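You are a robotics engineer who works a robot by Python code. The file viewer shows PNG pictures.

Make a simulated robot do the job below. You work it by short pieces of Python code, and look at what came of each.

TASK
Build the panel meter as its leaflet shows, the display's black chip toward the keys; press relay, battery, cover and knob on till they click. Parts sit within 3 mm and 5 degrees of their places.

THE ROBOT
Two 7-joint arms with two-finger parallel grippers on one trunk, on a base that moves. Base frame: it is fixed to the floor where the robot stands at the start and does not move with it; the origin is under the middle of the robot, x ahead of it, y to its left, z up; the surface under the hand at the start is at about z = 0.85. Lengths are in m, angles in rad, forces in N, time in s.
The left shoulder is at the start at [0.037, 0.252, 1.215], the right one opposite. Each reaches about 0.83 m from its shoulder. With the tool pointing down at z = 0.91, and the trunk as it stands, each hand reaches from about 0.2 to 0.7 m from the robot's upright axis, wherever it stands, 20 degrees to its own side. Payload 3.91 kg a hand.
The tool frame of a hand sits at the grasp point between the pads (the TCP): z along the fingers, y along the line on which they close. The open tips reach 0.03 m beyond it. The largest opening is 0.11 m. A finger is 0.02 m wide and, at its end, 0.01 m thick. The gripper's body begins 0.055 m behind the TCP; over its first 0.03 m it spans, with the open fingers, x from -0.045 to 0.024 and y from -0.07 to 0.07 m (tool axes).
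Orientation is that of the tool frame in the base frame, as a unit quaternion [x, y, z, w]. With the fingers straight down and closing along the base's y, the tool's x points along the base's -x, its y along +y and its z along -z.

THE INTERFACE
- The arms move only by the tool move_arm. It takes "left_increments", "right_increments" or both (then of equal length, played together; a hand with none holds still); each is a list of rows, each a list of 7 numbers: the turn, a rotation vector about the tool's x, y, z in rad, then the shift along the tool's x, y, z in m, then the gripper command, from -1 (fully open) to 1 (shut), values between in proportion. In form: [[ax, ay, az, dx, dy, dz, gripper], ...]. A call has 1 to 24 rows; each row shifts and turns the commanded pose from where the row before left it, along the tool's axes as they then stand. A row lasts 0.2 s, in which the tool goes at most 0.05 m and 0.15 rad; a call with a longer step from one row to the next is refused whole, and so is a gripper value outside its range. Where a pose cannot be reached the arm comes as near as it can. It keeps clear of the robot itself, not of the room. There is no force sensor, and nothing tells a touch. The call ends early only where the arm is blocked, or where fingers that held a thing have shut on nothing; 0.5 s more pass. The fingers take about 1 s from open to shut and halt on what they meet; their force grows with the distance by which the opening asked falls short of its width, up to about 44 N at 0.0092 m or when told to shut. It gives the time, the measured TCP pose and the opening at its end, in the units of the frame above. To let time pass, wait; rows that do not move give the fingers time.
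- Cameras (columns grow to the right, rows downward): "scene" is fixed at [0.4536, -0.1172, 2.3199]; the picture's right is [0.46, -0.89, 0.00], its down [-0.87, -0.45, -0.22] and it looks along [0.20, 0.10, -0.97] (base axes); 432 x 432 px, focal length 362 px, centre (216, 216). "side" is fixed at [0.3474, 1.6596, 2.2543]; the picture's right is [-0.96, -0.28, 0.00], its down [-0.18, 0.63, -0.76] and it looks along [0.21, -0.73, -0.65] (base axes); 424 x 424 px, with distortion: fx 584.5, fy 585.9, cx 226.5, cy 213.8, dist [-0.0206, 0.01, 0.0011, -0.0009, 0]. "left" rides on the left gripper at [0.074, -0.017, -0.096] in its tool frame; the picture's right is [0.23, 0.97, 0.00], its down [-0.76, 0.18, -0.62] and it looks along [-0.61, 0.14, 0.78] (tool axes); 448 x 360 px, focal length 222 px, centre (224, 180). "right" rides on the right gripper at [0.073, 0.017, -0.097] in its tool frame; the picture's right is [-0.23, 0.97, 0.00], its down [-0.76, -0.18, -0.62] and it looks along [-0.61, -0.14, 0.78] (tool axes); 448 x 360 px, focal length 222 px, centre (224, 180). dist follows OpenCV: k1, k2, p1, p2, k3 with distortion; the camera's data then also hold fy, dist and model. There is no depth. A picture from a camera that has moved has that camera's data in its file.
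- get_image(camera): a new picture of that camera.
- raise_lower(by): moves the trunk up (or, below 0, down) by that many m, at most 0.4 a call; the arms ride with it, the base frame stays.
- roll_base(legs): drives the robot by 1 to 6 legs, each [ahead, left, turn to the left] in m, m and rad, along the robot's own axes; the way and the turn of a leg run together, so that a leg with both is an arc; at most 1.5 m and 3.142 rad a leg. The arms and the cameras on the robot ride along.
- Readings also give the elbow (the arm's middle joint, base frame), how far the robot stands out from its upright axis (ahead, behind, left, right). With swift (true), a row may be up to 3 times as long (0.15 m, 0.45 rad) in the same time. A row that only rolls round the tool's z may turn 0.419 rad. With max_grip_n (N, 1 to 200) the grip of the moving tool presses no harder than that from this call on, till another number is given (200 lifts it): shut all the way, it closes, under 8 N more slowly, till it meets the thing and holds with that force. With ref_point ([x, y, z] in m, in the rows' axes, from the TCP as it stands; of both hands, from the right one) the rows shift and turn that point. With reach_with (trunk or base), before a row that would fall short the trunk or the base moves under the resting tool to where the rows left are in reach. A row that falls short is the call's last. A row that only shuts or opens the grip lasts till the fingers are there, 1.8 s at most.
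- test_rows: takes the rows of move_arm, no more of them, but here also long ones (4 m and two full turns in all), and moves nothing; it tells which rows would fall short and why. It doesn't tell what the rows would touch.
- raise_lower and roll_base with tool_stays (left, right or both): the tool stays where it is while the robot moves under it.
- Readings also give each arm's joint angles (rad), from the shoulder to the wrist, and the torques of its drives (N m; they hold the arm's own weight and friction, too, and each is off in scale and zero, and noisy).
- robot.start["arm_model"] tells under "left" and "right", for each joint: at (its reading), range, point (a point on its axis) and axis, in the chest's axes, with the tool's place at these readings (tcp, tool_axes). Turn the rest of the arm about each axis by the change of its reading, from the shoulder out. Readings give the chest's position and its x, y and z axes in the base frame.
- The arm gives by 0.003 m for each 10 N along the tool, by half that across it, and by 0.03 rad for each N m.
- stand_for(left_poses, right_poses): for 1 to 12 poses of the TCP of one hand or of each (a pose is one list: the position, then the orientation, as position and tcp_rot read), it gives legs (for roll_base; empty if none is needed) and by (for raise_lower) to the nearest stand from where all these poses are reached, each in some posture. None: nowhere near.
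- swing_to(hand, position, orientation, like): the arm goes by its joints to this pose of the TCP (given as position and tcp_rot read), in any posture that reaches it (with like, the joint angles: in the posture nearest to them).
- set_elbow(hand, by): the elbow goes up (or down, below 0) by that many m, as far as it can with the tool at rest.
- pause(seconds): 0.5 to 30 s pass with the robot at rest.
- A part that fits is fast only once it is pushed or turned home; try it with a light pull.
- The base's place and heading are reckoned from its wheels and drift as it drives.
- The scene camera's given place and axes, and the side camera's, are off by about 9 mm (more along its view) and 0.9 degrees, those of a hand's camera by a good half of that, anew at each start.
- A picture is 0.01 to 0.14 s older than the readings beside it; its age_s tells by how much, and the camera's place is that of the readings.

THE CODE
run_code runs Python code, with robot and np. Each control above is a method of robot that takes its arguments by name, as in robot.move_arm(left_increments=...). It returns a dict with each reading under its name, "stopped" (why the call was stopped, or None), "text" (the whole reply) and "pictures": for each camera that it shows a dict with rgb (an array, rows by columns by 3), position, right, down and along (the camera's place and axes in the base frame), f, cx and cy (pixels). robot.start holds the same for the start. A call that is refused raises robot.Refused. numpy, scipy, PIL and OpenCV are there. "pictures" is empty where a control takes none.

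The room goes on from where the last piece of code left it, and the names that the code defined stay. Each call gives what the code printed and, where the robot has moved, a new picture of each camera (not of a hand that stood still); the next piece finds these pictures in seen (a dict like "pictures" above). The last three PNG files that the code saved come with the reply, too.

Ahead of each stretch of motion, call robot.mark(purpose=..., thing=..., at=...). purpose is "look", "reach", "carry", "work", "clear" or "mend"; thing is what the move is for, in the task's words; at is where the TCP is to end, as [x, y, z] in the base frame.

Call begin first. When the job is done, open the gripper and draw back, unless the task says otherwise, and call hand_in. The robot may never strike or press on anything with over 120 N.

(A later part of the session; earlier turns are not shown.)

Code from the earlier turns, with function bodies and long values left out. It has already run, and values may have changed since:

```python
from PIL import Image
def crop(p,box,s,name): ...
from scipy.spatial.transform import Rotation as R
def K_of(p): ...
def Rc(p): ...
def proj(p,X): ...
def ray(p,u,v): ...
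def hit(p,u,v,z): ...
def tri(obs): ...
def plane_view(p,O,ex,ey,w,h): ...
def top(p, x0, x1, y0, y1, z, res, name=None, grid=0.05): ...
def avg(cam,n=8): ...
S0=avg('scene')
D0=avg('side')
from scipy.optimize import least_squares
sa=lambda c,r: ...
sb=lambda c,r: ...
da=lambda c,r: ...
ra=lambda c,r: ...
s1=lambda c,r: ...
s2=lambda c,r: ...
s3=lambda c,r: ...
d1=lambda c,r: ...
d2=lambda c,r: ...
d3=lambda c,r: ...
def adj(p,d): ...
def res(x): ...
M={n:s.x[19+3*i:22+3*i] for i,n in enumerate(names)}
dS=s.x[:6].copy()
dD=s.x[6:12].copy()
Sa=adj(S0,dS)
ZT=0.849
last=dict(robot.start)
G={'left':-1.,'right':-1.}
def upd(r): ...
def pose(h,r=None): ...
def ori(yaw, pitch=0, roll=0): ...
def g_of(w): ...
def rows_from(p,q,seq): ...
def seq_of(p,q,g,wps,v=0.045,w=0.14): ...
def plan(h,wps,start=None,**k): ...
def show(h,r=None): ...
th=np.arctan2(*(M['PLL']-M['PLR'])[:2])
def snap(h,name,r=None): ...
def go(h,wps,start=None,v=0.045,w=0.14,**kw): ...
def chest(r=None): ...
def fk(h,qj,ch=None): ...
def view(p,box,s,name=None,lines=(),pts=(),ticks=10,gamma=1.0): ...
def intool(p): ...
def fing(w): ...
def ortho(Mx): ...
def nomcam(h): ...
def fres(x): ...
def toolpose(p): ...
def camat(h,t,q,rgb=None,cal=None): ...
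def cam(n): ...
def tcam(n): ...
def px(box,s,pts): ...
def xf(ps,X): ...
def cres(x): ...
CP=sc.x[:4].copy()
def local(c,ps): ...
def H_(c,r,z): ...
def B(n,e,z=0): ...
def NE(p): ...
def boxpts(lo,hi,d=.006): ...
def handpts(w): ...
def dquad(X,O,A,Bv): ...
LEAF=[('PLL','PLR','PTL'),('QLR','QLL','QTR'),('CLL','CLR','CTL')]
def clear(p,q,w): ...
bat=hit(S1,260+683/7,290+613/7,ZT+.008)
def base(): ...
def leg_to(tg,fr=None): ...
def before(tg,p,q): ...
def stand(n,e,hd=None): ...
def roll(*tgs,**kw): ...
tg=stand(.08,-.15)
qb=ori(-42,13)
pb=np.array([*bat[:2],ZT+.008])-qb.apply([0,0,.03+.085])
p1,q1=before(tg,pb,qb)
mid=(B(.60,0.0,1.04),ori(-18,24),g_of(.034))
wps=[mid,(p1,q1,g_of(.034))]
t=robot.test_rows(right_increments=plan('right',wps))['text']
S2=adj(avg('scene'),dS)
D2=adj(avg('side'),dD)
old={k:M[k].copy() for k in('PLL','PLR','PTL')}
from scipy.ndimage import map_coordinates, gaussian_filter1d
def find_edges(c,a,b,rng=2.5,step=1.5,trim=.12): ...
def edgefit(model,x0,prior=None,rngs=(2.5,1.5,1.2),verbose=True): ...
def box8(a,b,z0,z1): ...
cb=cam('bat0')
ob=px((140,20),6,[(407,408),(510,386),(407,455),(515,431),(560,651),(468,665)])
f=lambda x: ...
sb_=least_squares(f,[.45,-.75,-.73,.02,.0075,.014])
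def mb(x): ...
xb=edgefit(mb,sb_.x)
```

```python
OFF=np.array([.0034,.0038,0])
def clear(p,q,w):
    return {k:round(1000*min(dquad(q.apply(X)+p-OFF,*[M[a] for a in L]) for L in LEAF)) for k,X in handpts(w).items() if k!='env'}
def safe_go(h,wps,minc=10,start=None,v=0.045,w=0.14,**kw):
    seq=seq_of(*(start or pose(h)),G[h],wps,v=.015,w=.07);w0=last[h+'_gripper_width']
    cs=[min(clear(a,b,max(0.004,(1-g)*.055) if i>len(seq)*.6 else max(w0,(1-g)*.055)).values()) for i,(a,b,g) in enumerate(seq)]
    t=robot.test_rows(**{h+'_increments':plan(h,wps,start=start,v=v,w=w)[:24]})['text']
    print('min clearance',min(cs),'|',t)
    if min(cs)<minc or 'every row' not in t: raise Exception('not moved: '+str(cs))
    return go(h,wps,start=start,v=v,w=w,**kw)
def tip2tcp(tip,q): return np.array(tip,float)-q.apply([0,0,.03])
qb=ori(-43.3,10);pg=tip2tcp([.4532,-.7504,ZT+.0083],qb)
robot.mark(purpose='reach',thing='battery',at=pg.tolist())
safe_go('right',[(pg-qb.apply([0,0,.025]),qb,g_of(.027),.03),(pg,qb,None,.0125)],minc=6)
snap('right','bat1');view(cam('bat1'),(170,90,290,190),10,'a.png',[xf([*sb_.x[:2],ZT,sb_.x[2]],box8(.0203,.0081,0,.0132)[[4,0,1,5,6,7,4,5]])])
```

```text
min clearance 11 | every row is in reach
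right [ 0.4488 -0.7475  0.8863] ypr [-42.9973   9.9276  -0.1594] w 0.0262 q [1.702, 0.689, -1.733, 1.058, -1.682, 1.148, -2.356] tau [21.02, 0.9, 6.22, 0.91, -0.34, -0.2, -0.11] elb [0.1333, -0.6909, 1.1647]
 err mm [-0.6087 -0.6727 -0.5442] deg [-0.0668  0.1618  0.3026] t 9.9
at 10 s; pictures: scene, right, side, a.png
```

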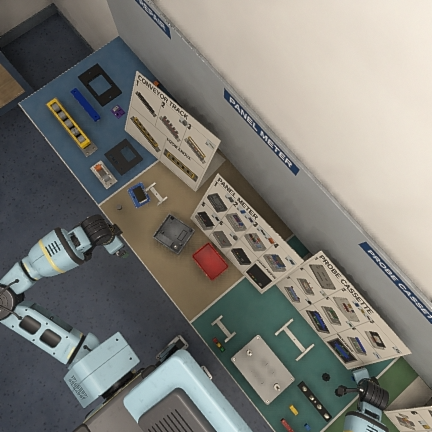

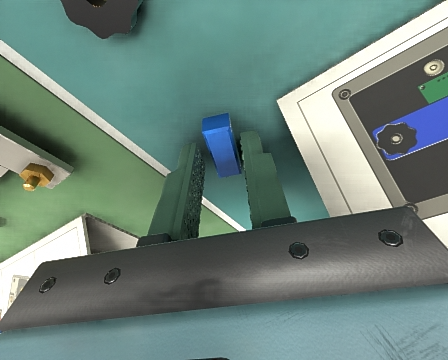

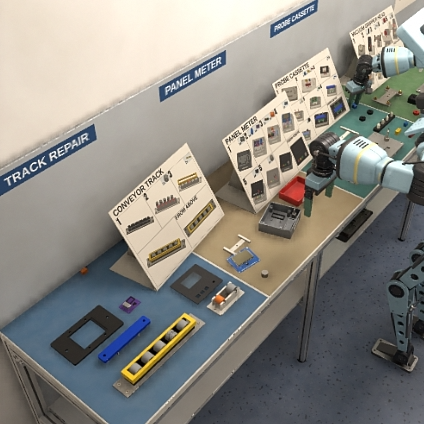

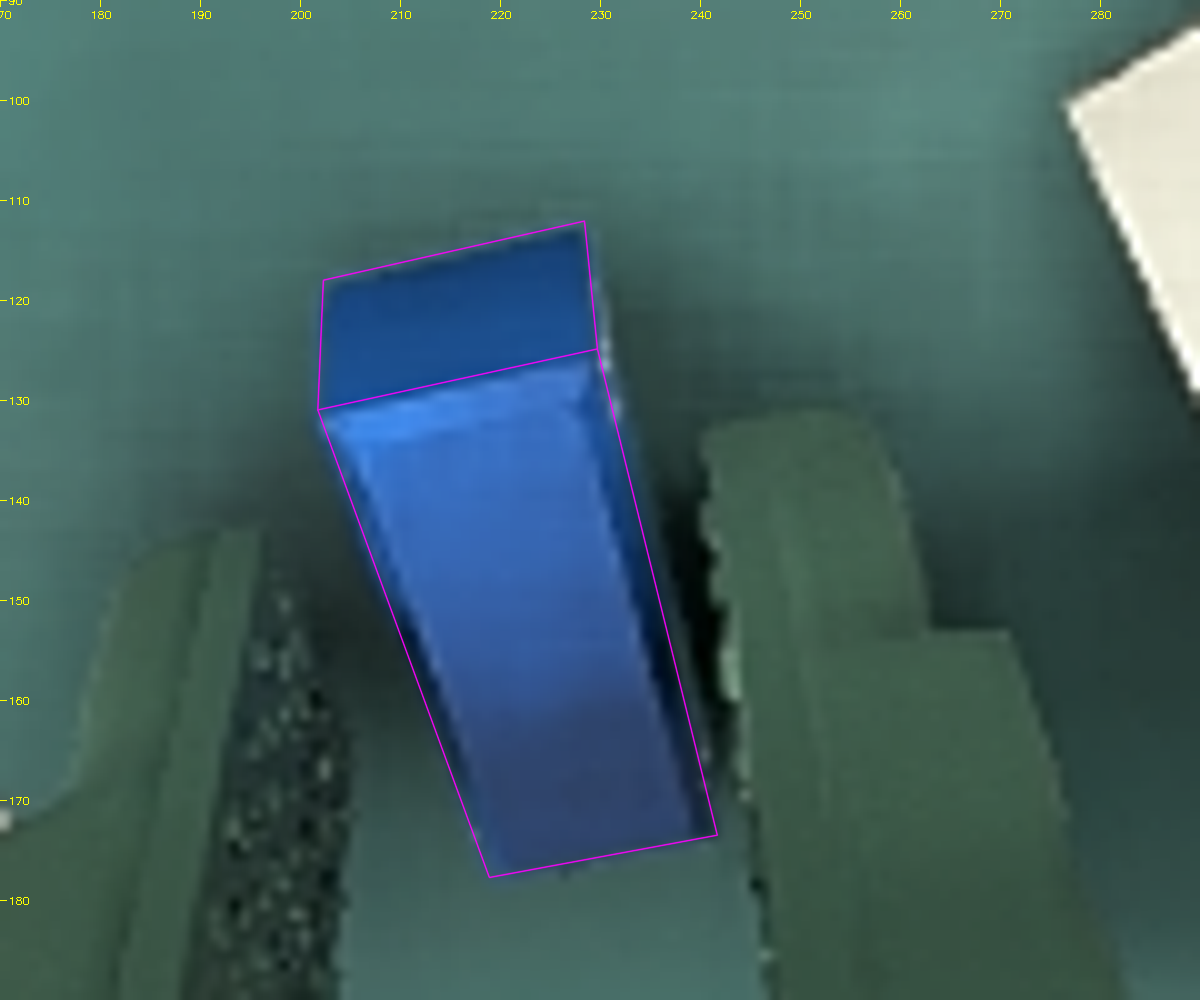

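```python
def grip(h,g,**kw):
    r=upd(robot.move_arm(**{h+'_increments':[[0,0,0,0,0,0,float(g)]]},**kw));G[h]=g;print('grip',r['stopped'],r[h+'_gripper_width']);return r
grip('right',1);snap('right','bat2');show('right')
print(tri([(cam('l0'),356,190),(Sa,10+172/7,20+500/7)]),hit(Sa,25,91,0.85),hit(Sa,25,91,0.4),hit(Sa,25,91,0.))
tg=stand(.08,.55)
qh=ori(np.degrees(CP[3]),10);ph=tip2tcp(xf(CP,[.018,-.029,.095]),qh)
p1,q1=before(tg,ph,qh);print(p1,NE(p1))
assert last['right_gripper_width']>.011
robot.mark(purpose='carry',thing='battery',at=ph.tolist())
safe_go('right',[(pg-qb.apply([0,0,.06]),qb,1,.03),(p1,q1)],minc=8)
snap('right','bat3')
Image.fromarray(np.hstack([view(cam(n),(180,100,270,190),7) for n in('bat2','bat3')])).save('a.png')
view(Sa,(0,0,130,130),7,'b.png',gamma=.7);view(cam('l0'),(260,90,448,300),5,'c.png')
```

```text
grip None 0.0145
right [ 0.4486 -0.7475  0.8865] ypr [-42.9973   9.9276  -0.1594] w 0.0145 q [1.702, 0.691, -1.733, 1.058, -1.682, 1.148, -2.354] tau [20.8, 0.51, 6.25, -0.08, -0.39, -0.1, -0.14] elb [0.1333, -0.6909, 1.1647]
(array([ 1.1804,  1.8886, -0.2415]), [array([-6.5, -0.9]), array([-7. , -1.7])]) [0.8597 1.0356 0.85  ] [0.9841 1.392  0.4   ] [1.0947 1.7087 0.    ]
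[ 0.3415 -0.5495  0.973 ] [ 0.527  -0.3753]
min clearance 23 | every row is in reach
right [ 0.3443 -0.5492  0.972 ] ypr [-5.9772 10.1049  0.0683] w 0.0145 q [1.866, 0.925, -1.745, 2.046, -1.792, 1.297, -2.265] tau [14.31, -1.29, 8.24, 1.47, -0.25, -0.18, -0.31] elb [0.0648, -0.7306, 1.2102]
 err mm [ 2.7711  0.288  -1.0242] deg [ 0.0575 -0.1111 -0.5295] t 12.6
at 13 s; pictures: scene, right, side, a.png, b.png, c.png
```

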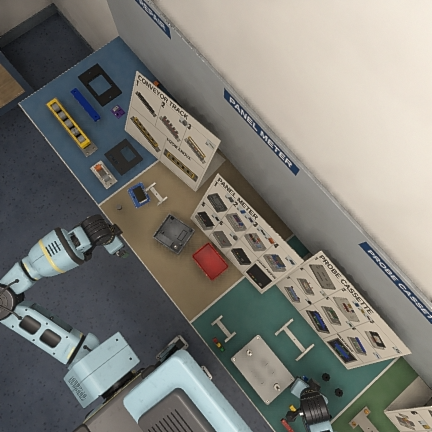

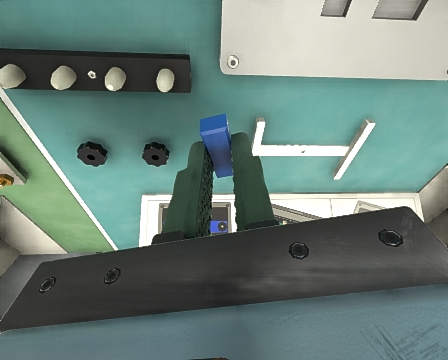

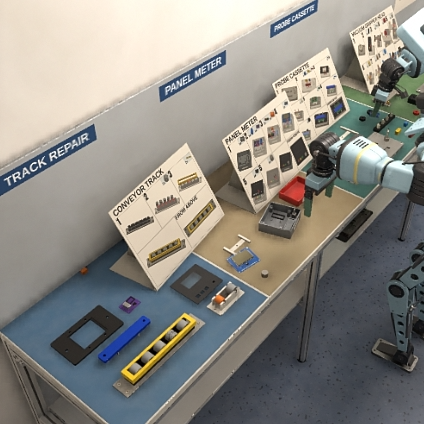

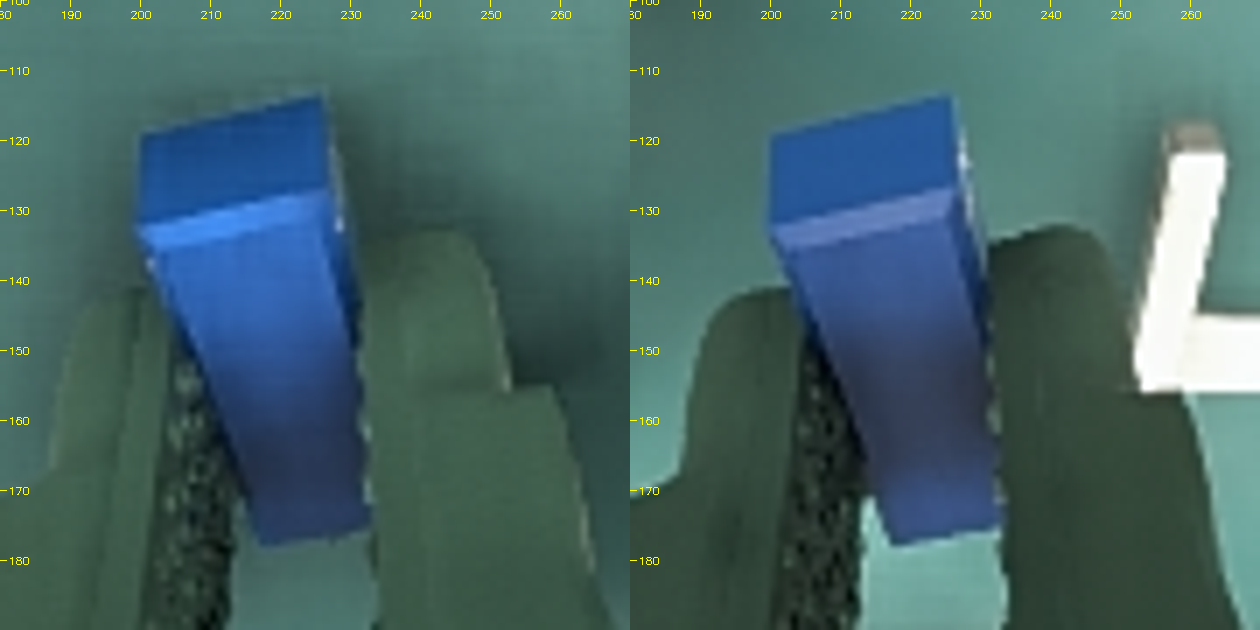

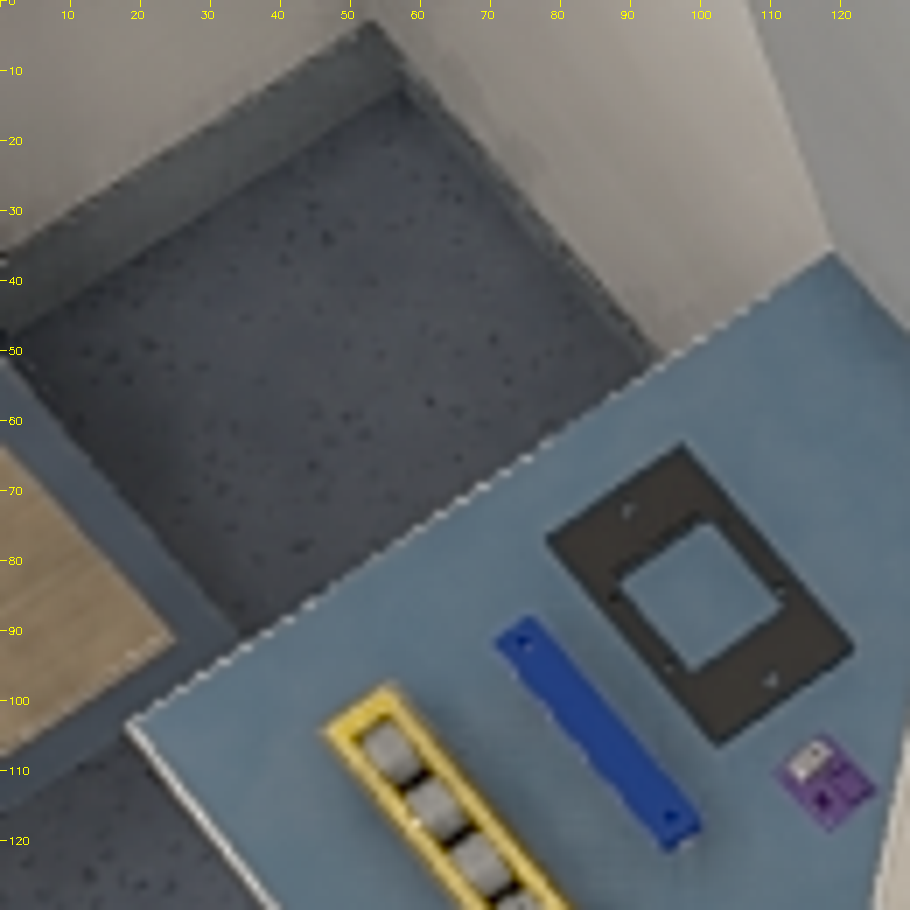

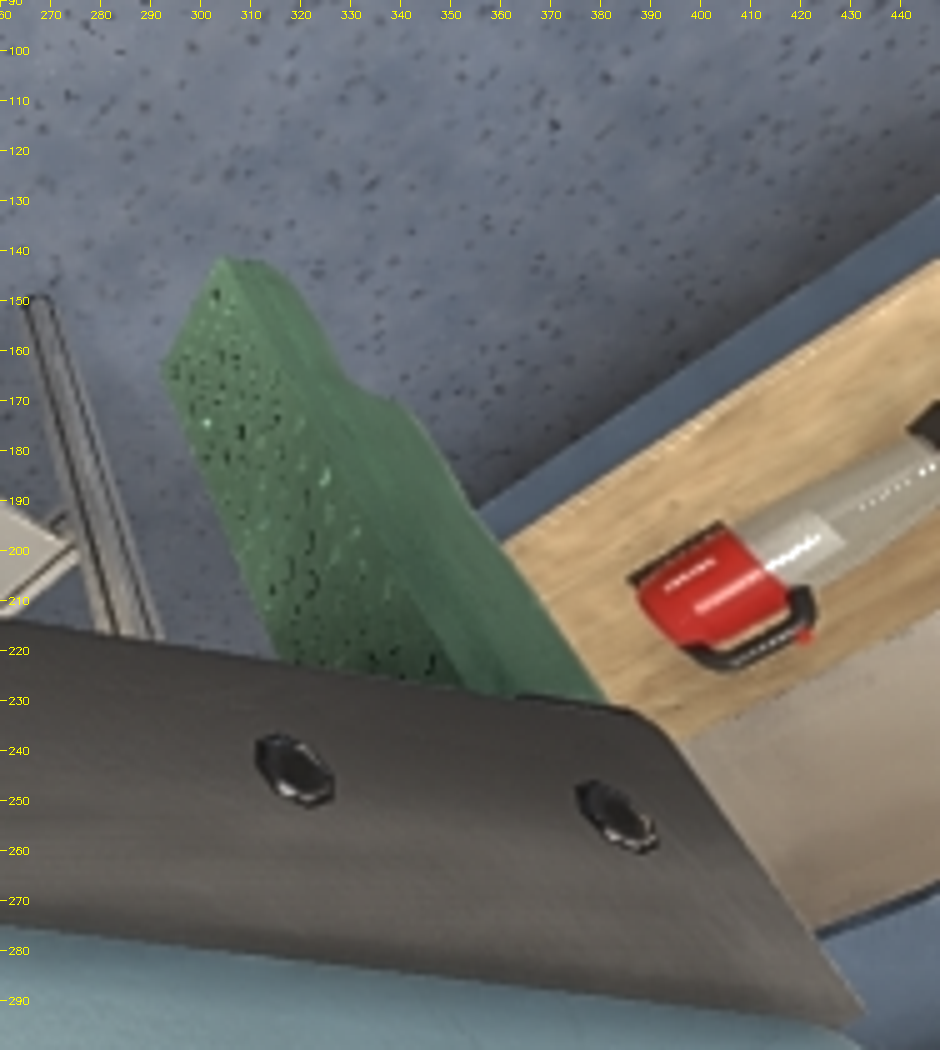

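```python
def roll_clear(tg):
    b=base();out={}
    for h in('left','right'):
        p,q=pose(h);cs=[]
        for f in np.linspace(0,1,25):
            bb=b+(tg-b)*f;Q=R.from_euler('z',bb[2]-b[2]);cs.append(min(clear(Q.apply(p-[b[0],b[1],0])+[bb[0],bb[1],0],Q*q,last[h+'_gripper_width']).values()))
        out[h]=min(cs)
    print('roll clearance',out);return min(out.values())
assert roll_clear(tg)>40
roll(tg);show('right');snap('right','bat4');snap('left','l2')
a_,b_,t_,Hc=.055,.059,.003,.0385
def rect(x0,x1,y0,y1,z): return np.array([[x0,y0,z],[x0,y1,z],[x1,y1,z],[x1,y0,z],[x0,y0,z]],float)
view(cam('bat4'),(130,0,370,200),6,'a.png',[xf(CP,rect(-a_,a_,-b_,b_,Hc))],gamma=.7)
view(cam('l2'),(0,0,448,240),3.2,'b.png',ticks=20)
```

```text
roll clearance {'left': 344, 'right': 98}
None base [ 0.2874  0.479  -0.397 ] [0.0805 0.5528] err [ 0.0015  0.0024 -0.0012] out [0.487, 0.28, 0.634, 0.569] t 19.5
right [0.6154 0.094  0.972 ] ypr [-6.0912 10.1043  0.0783] w 0.0145 q [1.866, 0.925, -1.745, 2.046, -1.791, 1.295, -2.278] tau [14.7, -0.18, 7.89, 1.84, -0.32, -0.27, -0.27] elb [0.3348, -0.0838, 1.2104]
at 19 s; pictures: scene, right, left, side, a.png, b.png
```

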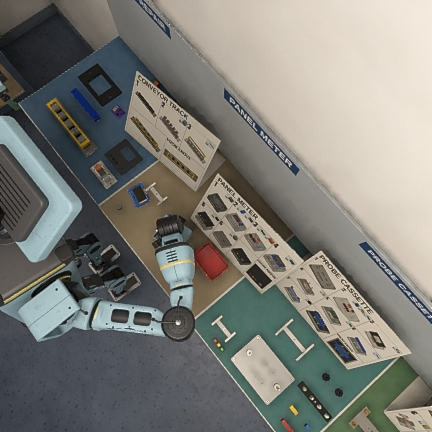

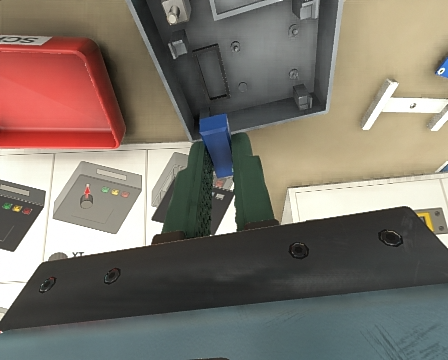

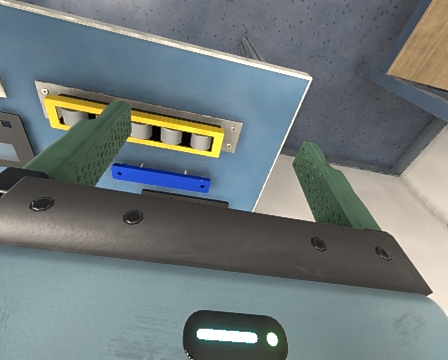

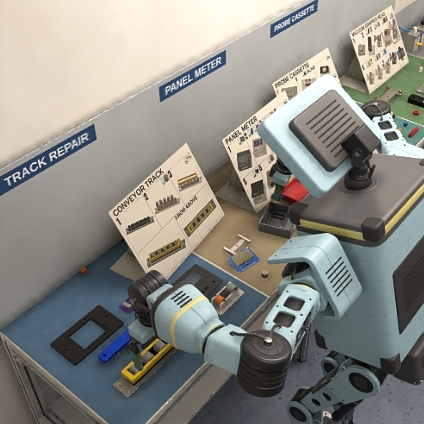

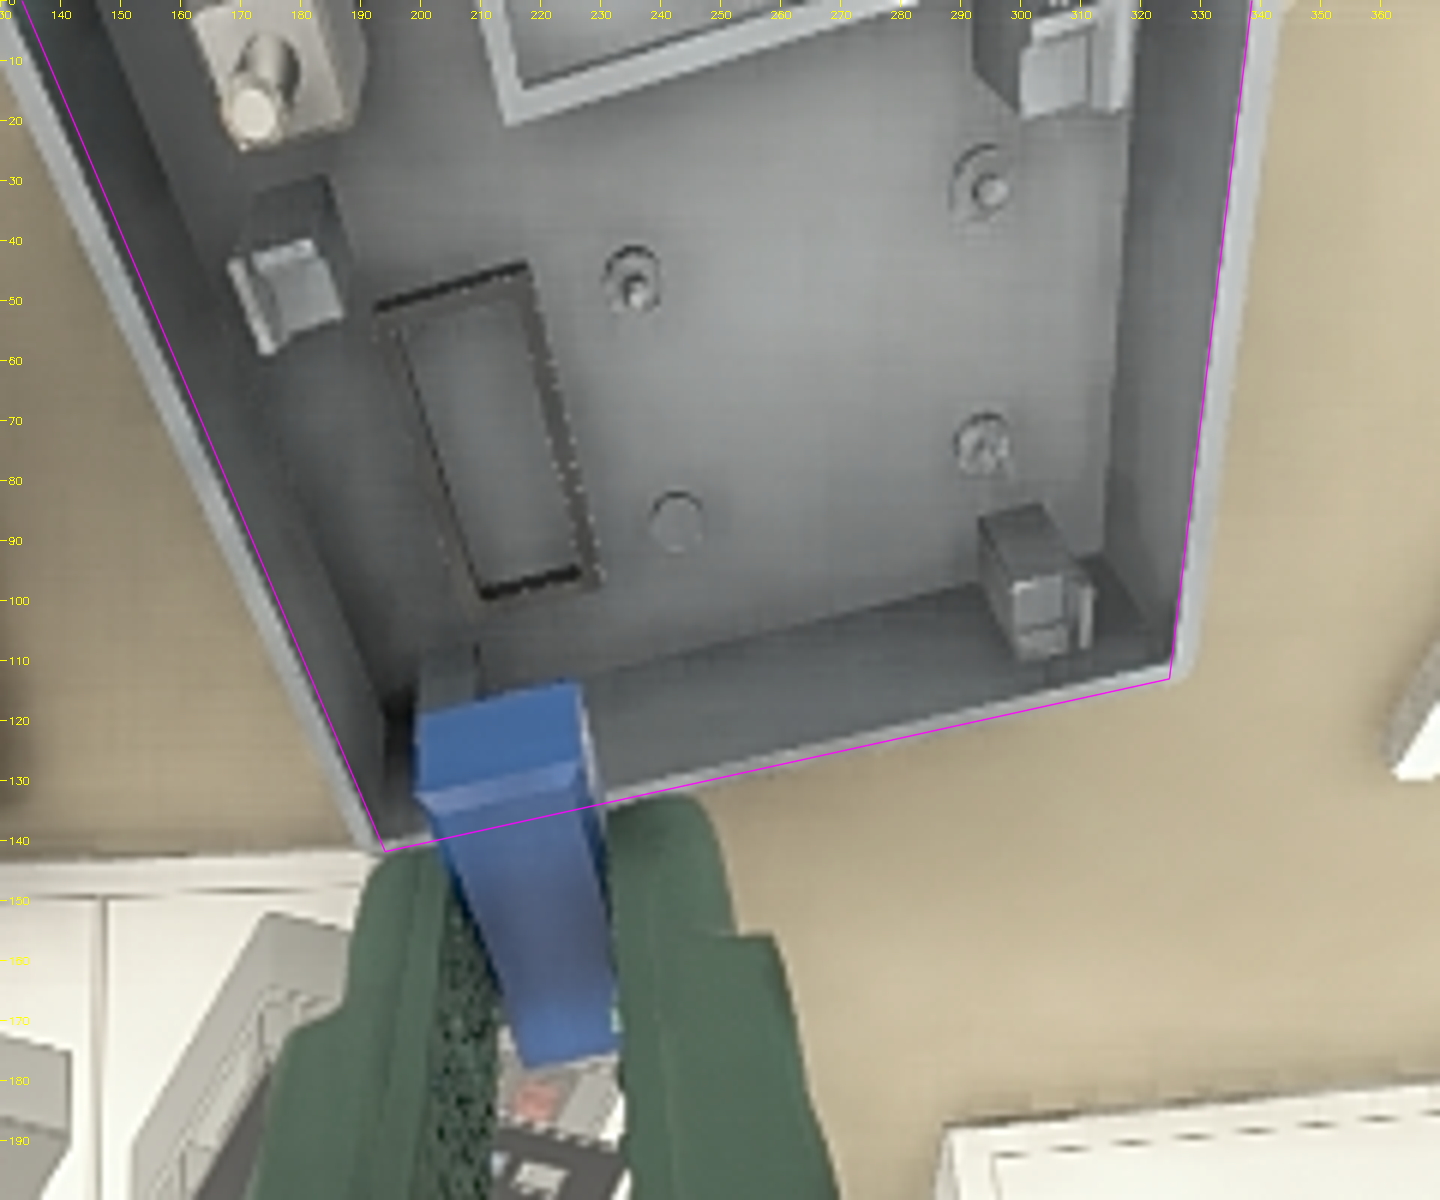

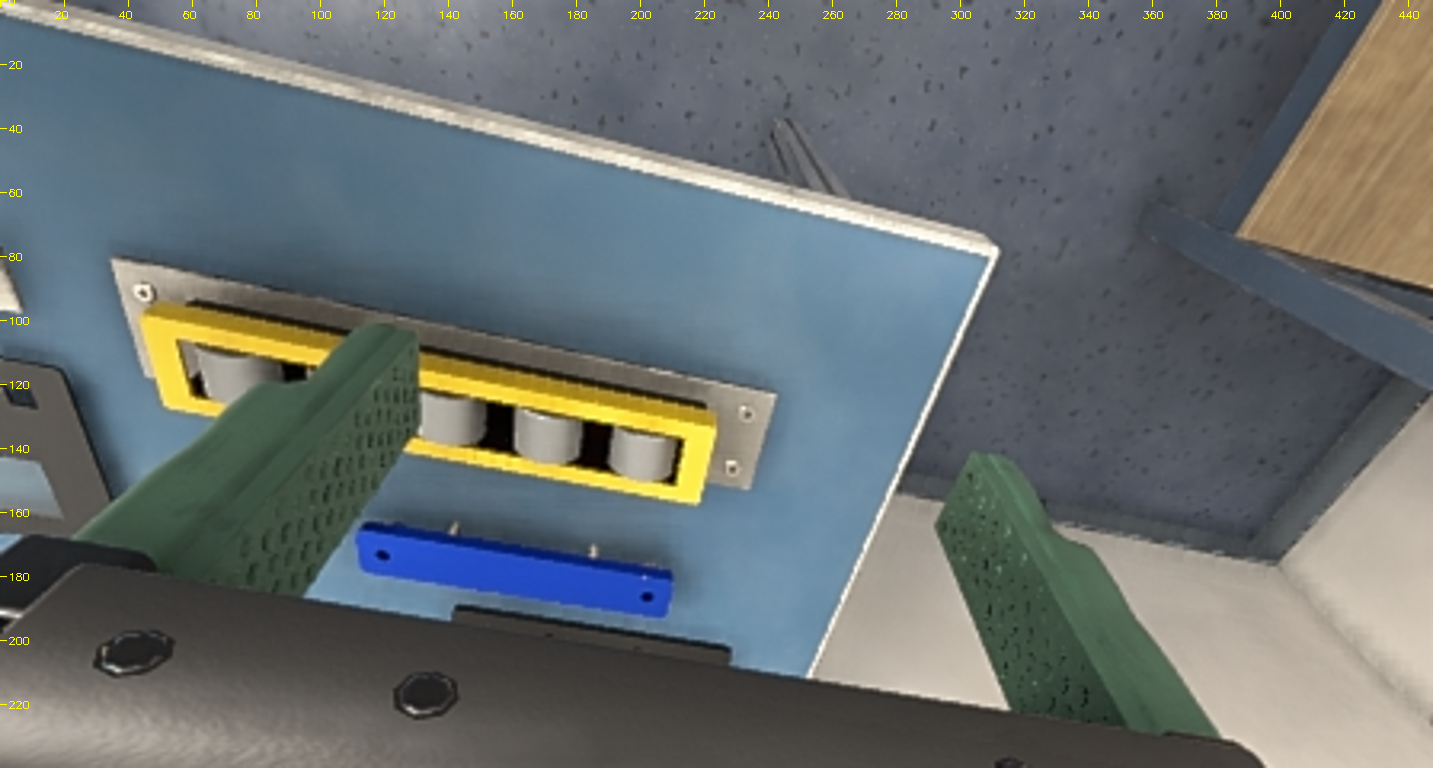

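```python
cb0,cb1,cb2=cam('bat0'),cam('bat1'),cam('bat2')
print('leaflet corner',tri([(cb0,140+692/6,20+339/6),(cb1,170+1062/10,90+101/10)]))
ob1=px((170,90),10,[(324,284),(587,224),(319,414),(601,352),(716,834),(490,879)])
f=lambda x:np.r_[(proj(cb0,xf([x[0],x[1],x[6],x[2]],box8(x[3],x[4],0,x[5])[[0,1,4,5,6,7]]))-ob).ravel(),(proj(cb1,xf([x[0],x[1],x[6],x[2]],box8(x[3],x[4],0,x[5])[[0,1,4,5,6,7]]))-ob1).ravel()]
s_=least_squares(f,np.r_[sb_.x,ZT]);print(s_.x,np.round(s_.fun,1))
CM=dict(a=.055,b=.059,t=.003,H=.0385,f=.003,hx0=-.005,hx1=.041,hy0=-.040,hy1=-.018,hw=.0025,hz=.0075,tx0=-.050,tx1=-.026,ty0=-.016,ty1=.052,tw=.003,tz=.028,tf=.025,sx0=.0005,sx1=.0345,sy0=-.005,sy1=.041,sz=.006,kx=-.037,ky=-.0375,kz=.048)
def cedges(m):
    a,b,t,H,f=[m[k] for k in'a b t H f'.split()];E={}
    def add(n,r):
        for k,i in zip('FLBR',range(4)): E[n+k]=(r[i],r[i+1])
    add('i',rect(-a,a,-b,b,H));add('o',rect(-a-t,a+t,-b-t,b+t,H));add('g',rect(-a-t,a+t,-b-t,b+t,0))
    E['fB']=(np.array([a,.035,f]),np.array([a,-.02,f]));E['fL']=(np.array([.01,b,f]),np.array([a,b,f]));E['fR']=(np.array([.0,-b,f]),np.array([a,-b,f]))
    w=m['hw'];add('hb',rect(m['hx0'],m['hx1'],m['hy0'],m['hy1'],f));add('ho',rect(m['hx0'],m['hx1'],m['hy0'],m['hy1'],m['hz']))
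    add('hi',rect(m['hx0']+w,m['hx1']-w,m['hy0']+w,m['hy1']-w,m['hz']));add('hf',rect(m['hx0']+w,m['hx1']-w,m['hy0']+w,m['hy1']-w,f))
    w=m['tw'];add('to',rect(m['tx0'],m['tx1'],m['ty0'],m['ty1'],m['tz']));add('ti',rect(m['tx0']+w,m['tx1']-w,m['ty0']+w,m['ty1']-w,m['tz']));add('tf',rect(m['tx0']+w,m['tx1']-w,m['ty0']+w,m['ty1']-w,m['tf']))
    return E
def cpts(m): return dict(sFR=[m['sx0'],m['sy0'],m['sz']],sFL=[m['sx0'],m['sy1'],m['sz']],sBL=[m['sx1'],m['sy1'],m['sz']],sBR=[m['sx1'],m['sy0'],m['sz']],shaft=[m['kx'],m['ky'],m['kz']],
    **{k+'0':v[0] for k,v in cedges(m).items()})
CO={}
def addobs(n,box,s,d): CO.setdefault(n,{}).update({k:px(box,s,v) for k,v in d.items()})
# corner names: F0=front-right, L0=front-left, B0=back-left, R0=back-right
addobs('case0',(110,15),7,dict(iF0=(77,216),iL0=(1296,176),iB0=(1120,1003),iR0=(326,1083),sFR=(661,588),sFL=(991,568),sBL=(969,777),sBR=(672,801),shaft=(350,440),toF0=(550,226),toL0=(1184,199),toB0=(1146,427),toR0=(573,462),tiB0=(1122,403),tiR0=(595,433),hbF0=(394,554),hbL0=(556,545),hfB0=(568,819),hfR0=(459,827),hiB0=(571,839),hiR0=(459,846),hoF0=(394,568),hoL0=(560,560)))
addobs('bat4',(130,0),6,dict(iB0=(1170,661),iR0=(378,843),sFR=(635,283),sFL=(984,187),sBL=(985,446),sBR=(678,525),shaft=(256,114),toR0=(505,126),tiR0=(522,93),hbF0=(375,302),hbL0=(526,260),hfB0=(579,564),hfR0=(481,588),hiB0=(582,578),hiR0=(482,601),hoF0=(376,313),hoL0=(529,271)))
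keys=list(CM);CM0=dict(CM);VP={}
def lcam(n,v):  # camera in case frame, v=(x,y,z,yaw,tiltx,tilty)
    return local(adj(cam(n),np.r_[0,0,0,v[4],v[5],0]),v[:4])
def casefit():
    ns=list(CO)
    def rs(x):
        m=dict(zip(keys,x));Pt=cpts(m);r=[(m[k]-CM0[k])/({'f':.0007,'H':.001,'t':.0003}.get(k,.004)) for k in keys]
        for i,n in enumerate(ns):
            v=x[len(keys)+6*i:][:6];c=lcam(n,v);r+=[(v[2]-ZT)/.0008,v[4]/.003,v[5]/.003]
            r+=list((proj(c,[Pt[k] for k in CO[n]])-np.array(list(CO[n].values()))).ravel()/.35)
        return np.array(r)
    s_=least_squares(rs,np.r_[[CM[k] for k in keys],np.ravel([VP.get(n,np.r_[CP,0,0]) for n in ns])],loss='soft_l1',x_scale=1e-3)
    CM.update(zip(keys,s_.x))
    for i,n in enumerate(ns):
        VP[n]=s_.x[len(keys)+6*i:][:6];e=proj(lcam(n,VP[n]),[cpts(CM)[k] for k in CO[n]])-np.array(list(CO[n].values()));print(n,VP[n],np.degrees(VP[n][3]).round(2),'rms',np.sqrt((e**2).mean()).round(2),[(k,ee.round(1)) for k,ee in zip(CO[n],e) if abs(ee).max()>.9])
    print({k:round(v*1000,1) for k,v in CM.items()})
casefit()
print('rack post',hit(cam('l2'),358,65,0),NE(hit(cam('l2'),358,65,0)))
```

```text
leaflet corner (array([ 0.4613, -0.7087,  0.8517]), [array([-0.,  0.]), array([ 0., -0.])])
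[ 0.453  -0.7501 -0.7571  0.0201  0.0081  0.0131  0.8496] [ 0.1  0.2  0.   0.1  0.3  0.   0.1  0.2  0.  -0.4 -0.1  0.3  0.  -0.1 -0.1 -0.  -0.  -0.1 -0.2 -0.   0.2  0.2 -0.1 -0.1]
case0 [ 0.6     0.1222  0.8488 -0.1061  0.003  -0.0007] -6.08 rms 0.21 []
bat4 [ 0.5965  0.1211  0.8492 -0.0986 -0.0013 -0.0005] -5.65 rms 0.22 []
{'a': np.float64(55.1), 'b': np.float64(59.1), 't': np.float64(3.0), 'H': np.float64(38.1), 'f': np.float64(3.2), 'hx0': np.float64(-5.9), 'hx1': np.float64(39.8), 'hy0': np.float64(-39.4), 'hy1': np.float64(-18.2), 'hw': np.float64(2.5), 'hz': np.float64(7.7), 'tx0': np.float64(-50.0), 'tx1': np.float64(-26.1), 'ty0': np.float64(-15.9), 'ty1': np.float64(52.3), 'tw': np.float64(2.8), 'tz': np.float64(26.4), 'tf': np.float64(25.0), 'sx0': np.float64(-0.4), 'sx1': np.float64(33.5), 'sy0': np.float64(-4.8), 'sy1': np.float64(41.3), 'sz': np.float64(6.5), 'kx': np.float64(-37.7), 'ky': np.float64(-37.8), 'kz': np.float64(48.0)}
rack post [1.0291 1.5172 0.    ] [0.3646 1.7966]
at 19 s; pictures: none, as the robot has not moved
```

```python
ZT=.8496
def T6(v,X): return R.from_rotvec(v[3:6]).apply(np.array(X,float))+v[:3]
def inv6(v): Q=R.from_rotvec(v[3:6]).inv();return np.r_[-Q.apply(v[:3]),Q.as_rotvec()]
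def mul6(u,v): Q=R.from_rotvec(u[3:6]);return np.r_[Q.apply(v[:3])+u[:3],(Q*R.from_rotvec(v[3:6])).as_rotvec()]
def p6(t,q): return np.r_[t,q.as_rotvec()]
def y6(ps): return np.r_[ps[:3],0,0,ps[3]]
def pq(v): return v[:3].copy(),R.from_rotvec(v[3:6])
tc=tcam('bat3');T2=p6(*cb1['tool'])
BX=box8(.0201,.0081,0,.0131)
ob3=px((180,100),7,[(771-630,135),(950-630,95),(769-630,226),(956-630,186),(1001-630,524),(882-630,547)])
f=lambda x:np.r_[(proj(tc,T6(mul6(inv6(T2),x),BX[[0,1,4,5,7]]))-ob3[[0,1,2,3,5]]).ravel()/.3,(x[2]-ZT)/.0003,x[3]/.01,x[4]/.01,mul6(inv6(T2),x)[1]/.0003]
s_=least_squares(f,[.453,-.75,ZT,0,0,-.757],x_scale=1e-3);print(s_.x,np.round(s_.fun,1))
BT=mul6(inv6(T2),s_.x);print('battery in tool',BT)
def tool_for(case6,part_in_case,part_in_tool): return pq(mul6(mul6(case6,part_in_case),inv6(part_in_tool)))
def hc(): return np.array([(CM['hx0']+CM['hx1'])/2,(CM['hy0']+CM['hy1'])/2])
CPn=VP['bat4'][:4];OFF=np.r_[CPn[:2]-CP[:2],0]
p,q=tool_for(y6(CPn),np.r_[hc(),.0135,0,0,0],BT);print(p)
robot.mark(purpose='carry',thing='battery',at=p.tolist())
safe_go('right',[(p+[0,0,.04],q,1,.025),(p+[0,0,.01],q,1,.015),(p,q,1,.005)])
snap('right','bat5')
def cwire(m,ks=None): return [np.array(v) for k,v in cedges(m).items() if ks is None or k[:-1] in ks]
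view(local(cam('bat5'),CPn),(140,20,380,210),6,'a.png',gamma=.65)
view(local(cam('bat5'),CPn),(170,85,270,185),12,'b.png',cwire(CM,['ho','hi']),gamma=.65)
```

```text
[ 0.452  -0.7517  0.8494  0.0059  0.0017 -0.763 ] [-0.5 -0.1  1.2  0.1 -2.2  0.   1.8 -0.3  1.   0.5 -0.6  0.6  0.2 -1.9]
battery in tool [ 0.0023 -0.0006  0.0375  0.0187 -2.9649  0.01  ]
[0.6062 0.092  0.9   ]
min clearance 65 | every row is in reach
right [0.6071 0.0917 0.8999] ypr [-4.981  10.5804 -0.3447] w 0.0145 q [1.728, 0.918, -1.805, 2.012, -1.955, 1.182, -2.265] tau [14.72, 0.87, 7.11, 2.57, -0.3, -0.23, -0.15] elb [0.3339, -0.0786, 1.1772]
 err mm [ 0.8513 -0.3132 -0.1495] deg [ 0.0605 -0.4723 -0.0124] t 21.0
at 21 s; pictures: scene, right, side, a.png, b.png
```

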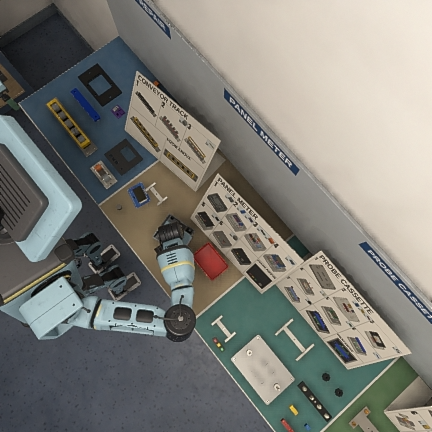

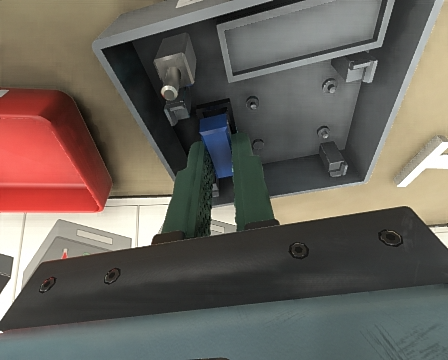

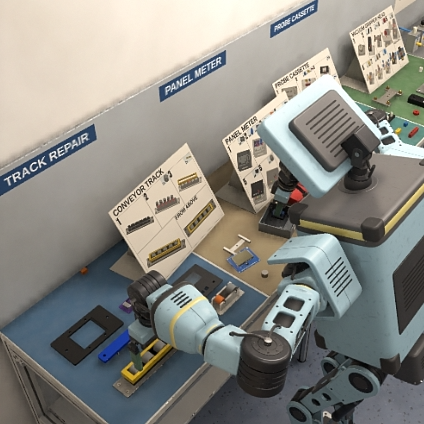

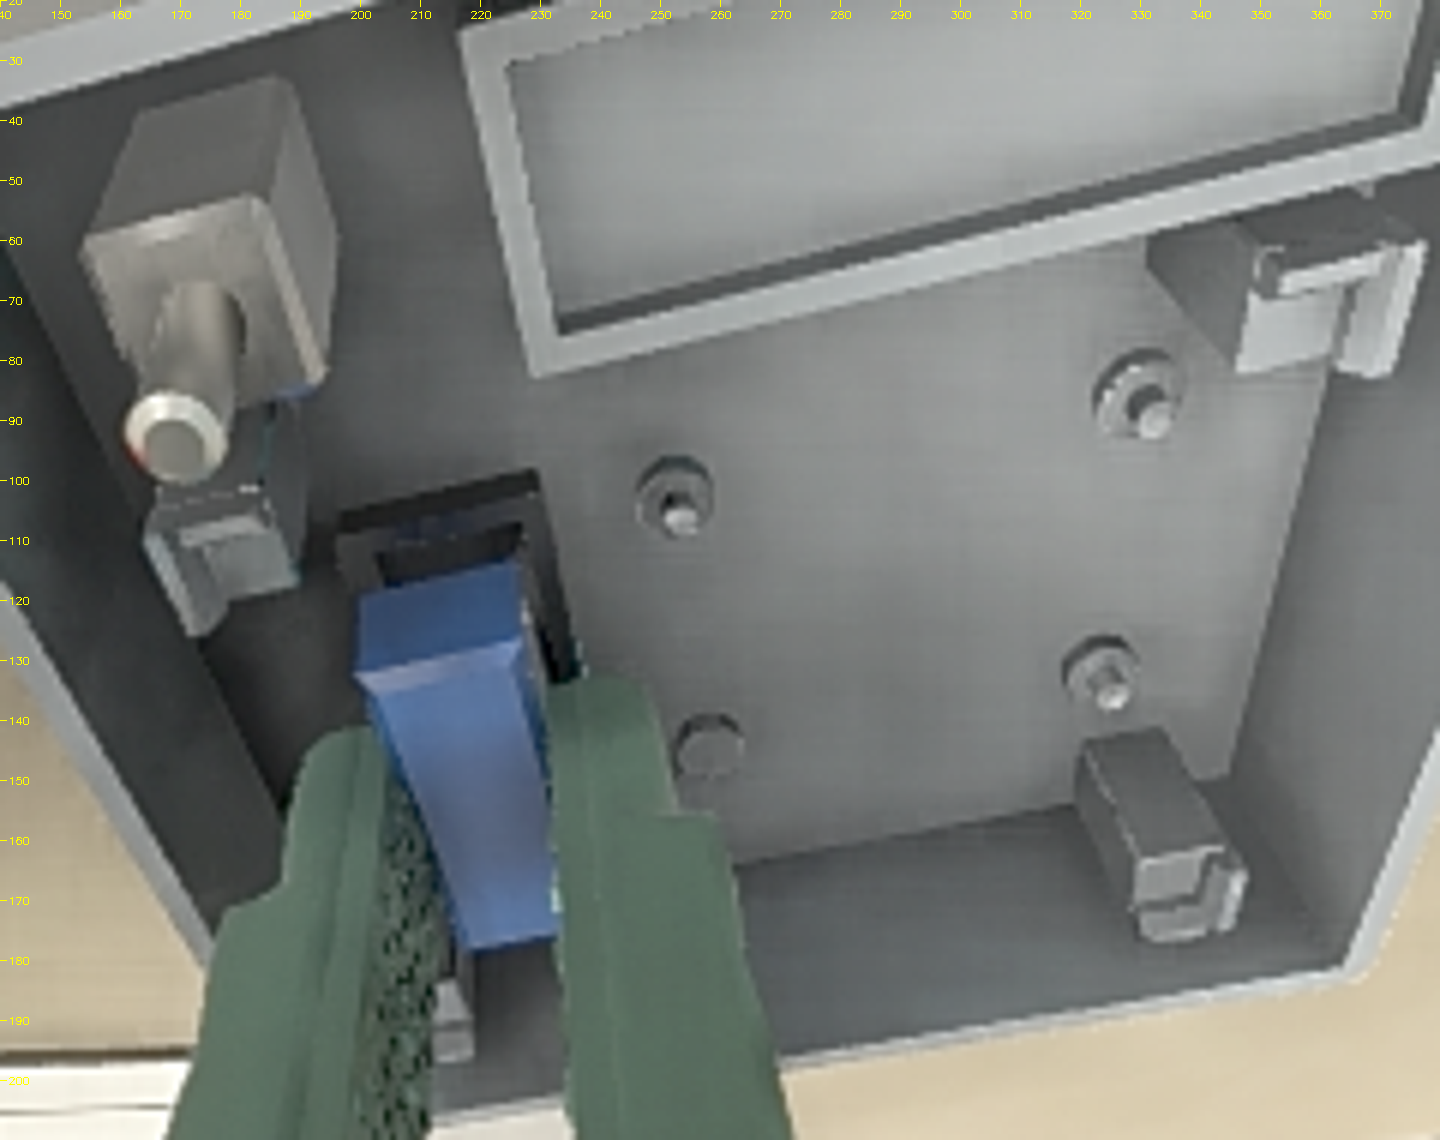

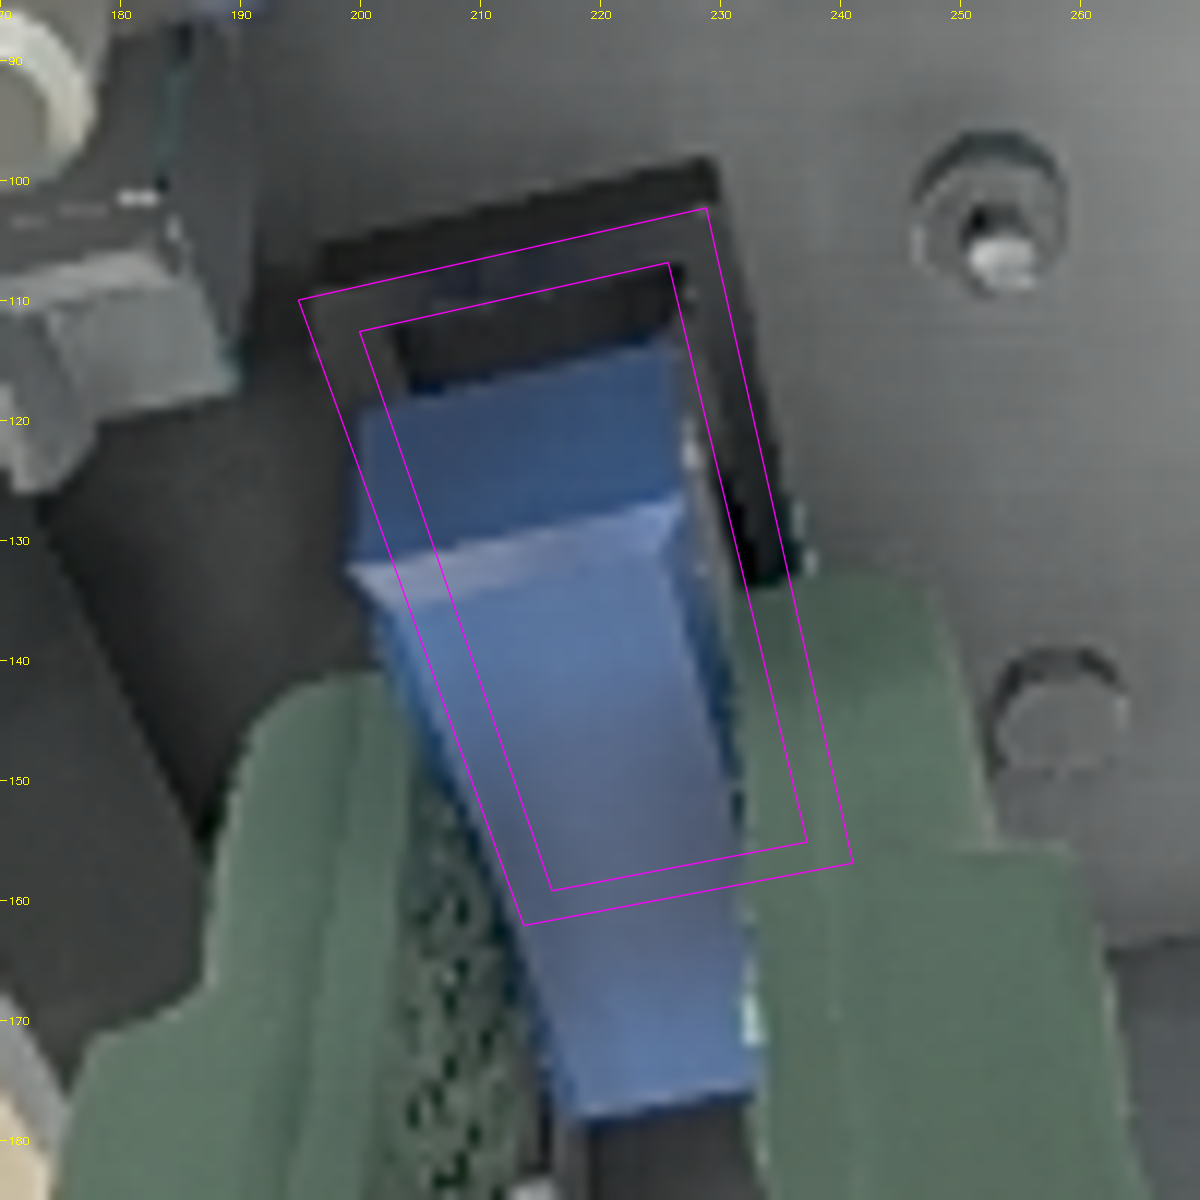

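```python
addobs('bat5',(140,20),6,dict(iB0=(1343,966),sFR=(676,502),sFL=(1137,399),sBL=(1101,680),sBR=(711,753),shaft=(175,444),toF0=(457,31),toR0=(531,379),tiF0=(506,63),tiR0=(558,338),tiB0=(1421,125),tfR0=(558,321),tfB0=(1398,112)))
addobs('bat5',(170,85),12,dict(hbF0=(311,246),hbL0=(714,154),hoF0=(311,293),hoL0=(720,200),hiL0=(684,262)))
VP['bat5']=VP['bat4'].copy();casefit()
def tool_in_case(n):
    c=lcam(n,VP[n]);t=tcam(n)
    Q=R.from_matrix(Rc(c).T@Rc(t));return p6(c['position']-Q.apply(t['position']),Q)
def pr6(v,s=''): print(s,'mm',np.round(v[:3]*1000,2),'deg',np.round(np.degrees(v[3:]),2))
pr6(mul6(tool_in_case('bat5'),BT),'battery in case');print(hc())
c=lcam('bat5',VP['bat5'])
view(c,(80,0,448,215),4,'a.png',cwire(CM,['i','o','to','ti','ho']),gamma=.65)
Xb=T6(mul6(tool_in_case('bat5'),BT),BX)
view(c,(180,90,260,185),12,'b.png',cwire(CM,['ho','hi'])+[Xb[[4,0,1,5,6,7,4,5]]],gamma=.5)
```

```text
case0 [ 0.5998  0.1221  0.8495 -0.106   0.0023 -0.0002] -6.07 rms 0.23 []
bat4 [ 0.5968  0.1213  0.85   -0.0987 -0.0009 -0.0015] -5.66 rms 0.23 []
bat5 [ 0.5968  0.1218  0.8488 -0.0967  0.0014  0.    ] -5.54 rms 0.24 []
{'a': np.float64(55.1), 'b': np.float64(59.1), 't': np.float64(3.0), 'H': np.float64(37.2), 'f': np.float64(3.2), 'hx0': np.float64(-6.3), 'hx1': np.float64(39.4), 'hy0': np.float64(-39.4), 'hy1': np.float64(-18.1), 'hw': np.float64(2.6), 'hz': np.float64(7.8), 'tx0': np.float64(-50.4), 'tx1': np.float64(-26.5), 'ty0': np.float64(-15.8), 'ty1': np.float64(51.8), 'tw': np.float64(2.7), 'tz': np.float64(26.9), 'tf': np.float64(23.8), 'sx0': np.float64(-0.9), 'sx1': np.float64(33.0), 'sy0': np.float64(-4.8), 'sy1': np.float64(40.8), 'sz': np.float64(6.5), 'kx': np.float64(-38.3), 'ky': np.float64(-37.6), 'kz': np.float64(49.2)}
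battery in case mm [ 17.46 -29.64  13.68] deg [ 0.18 -0.38 -0.19]
[ 0.0165 -0.0287]
at 21 s; pictures: a.png, b.png
```

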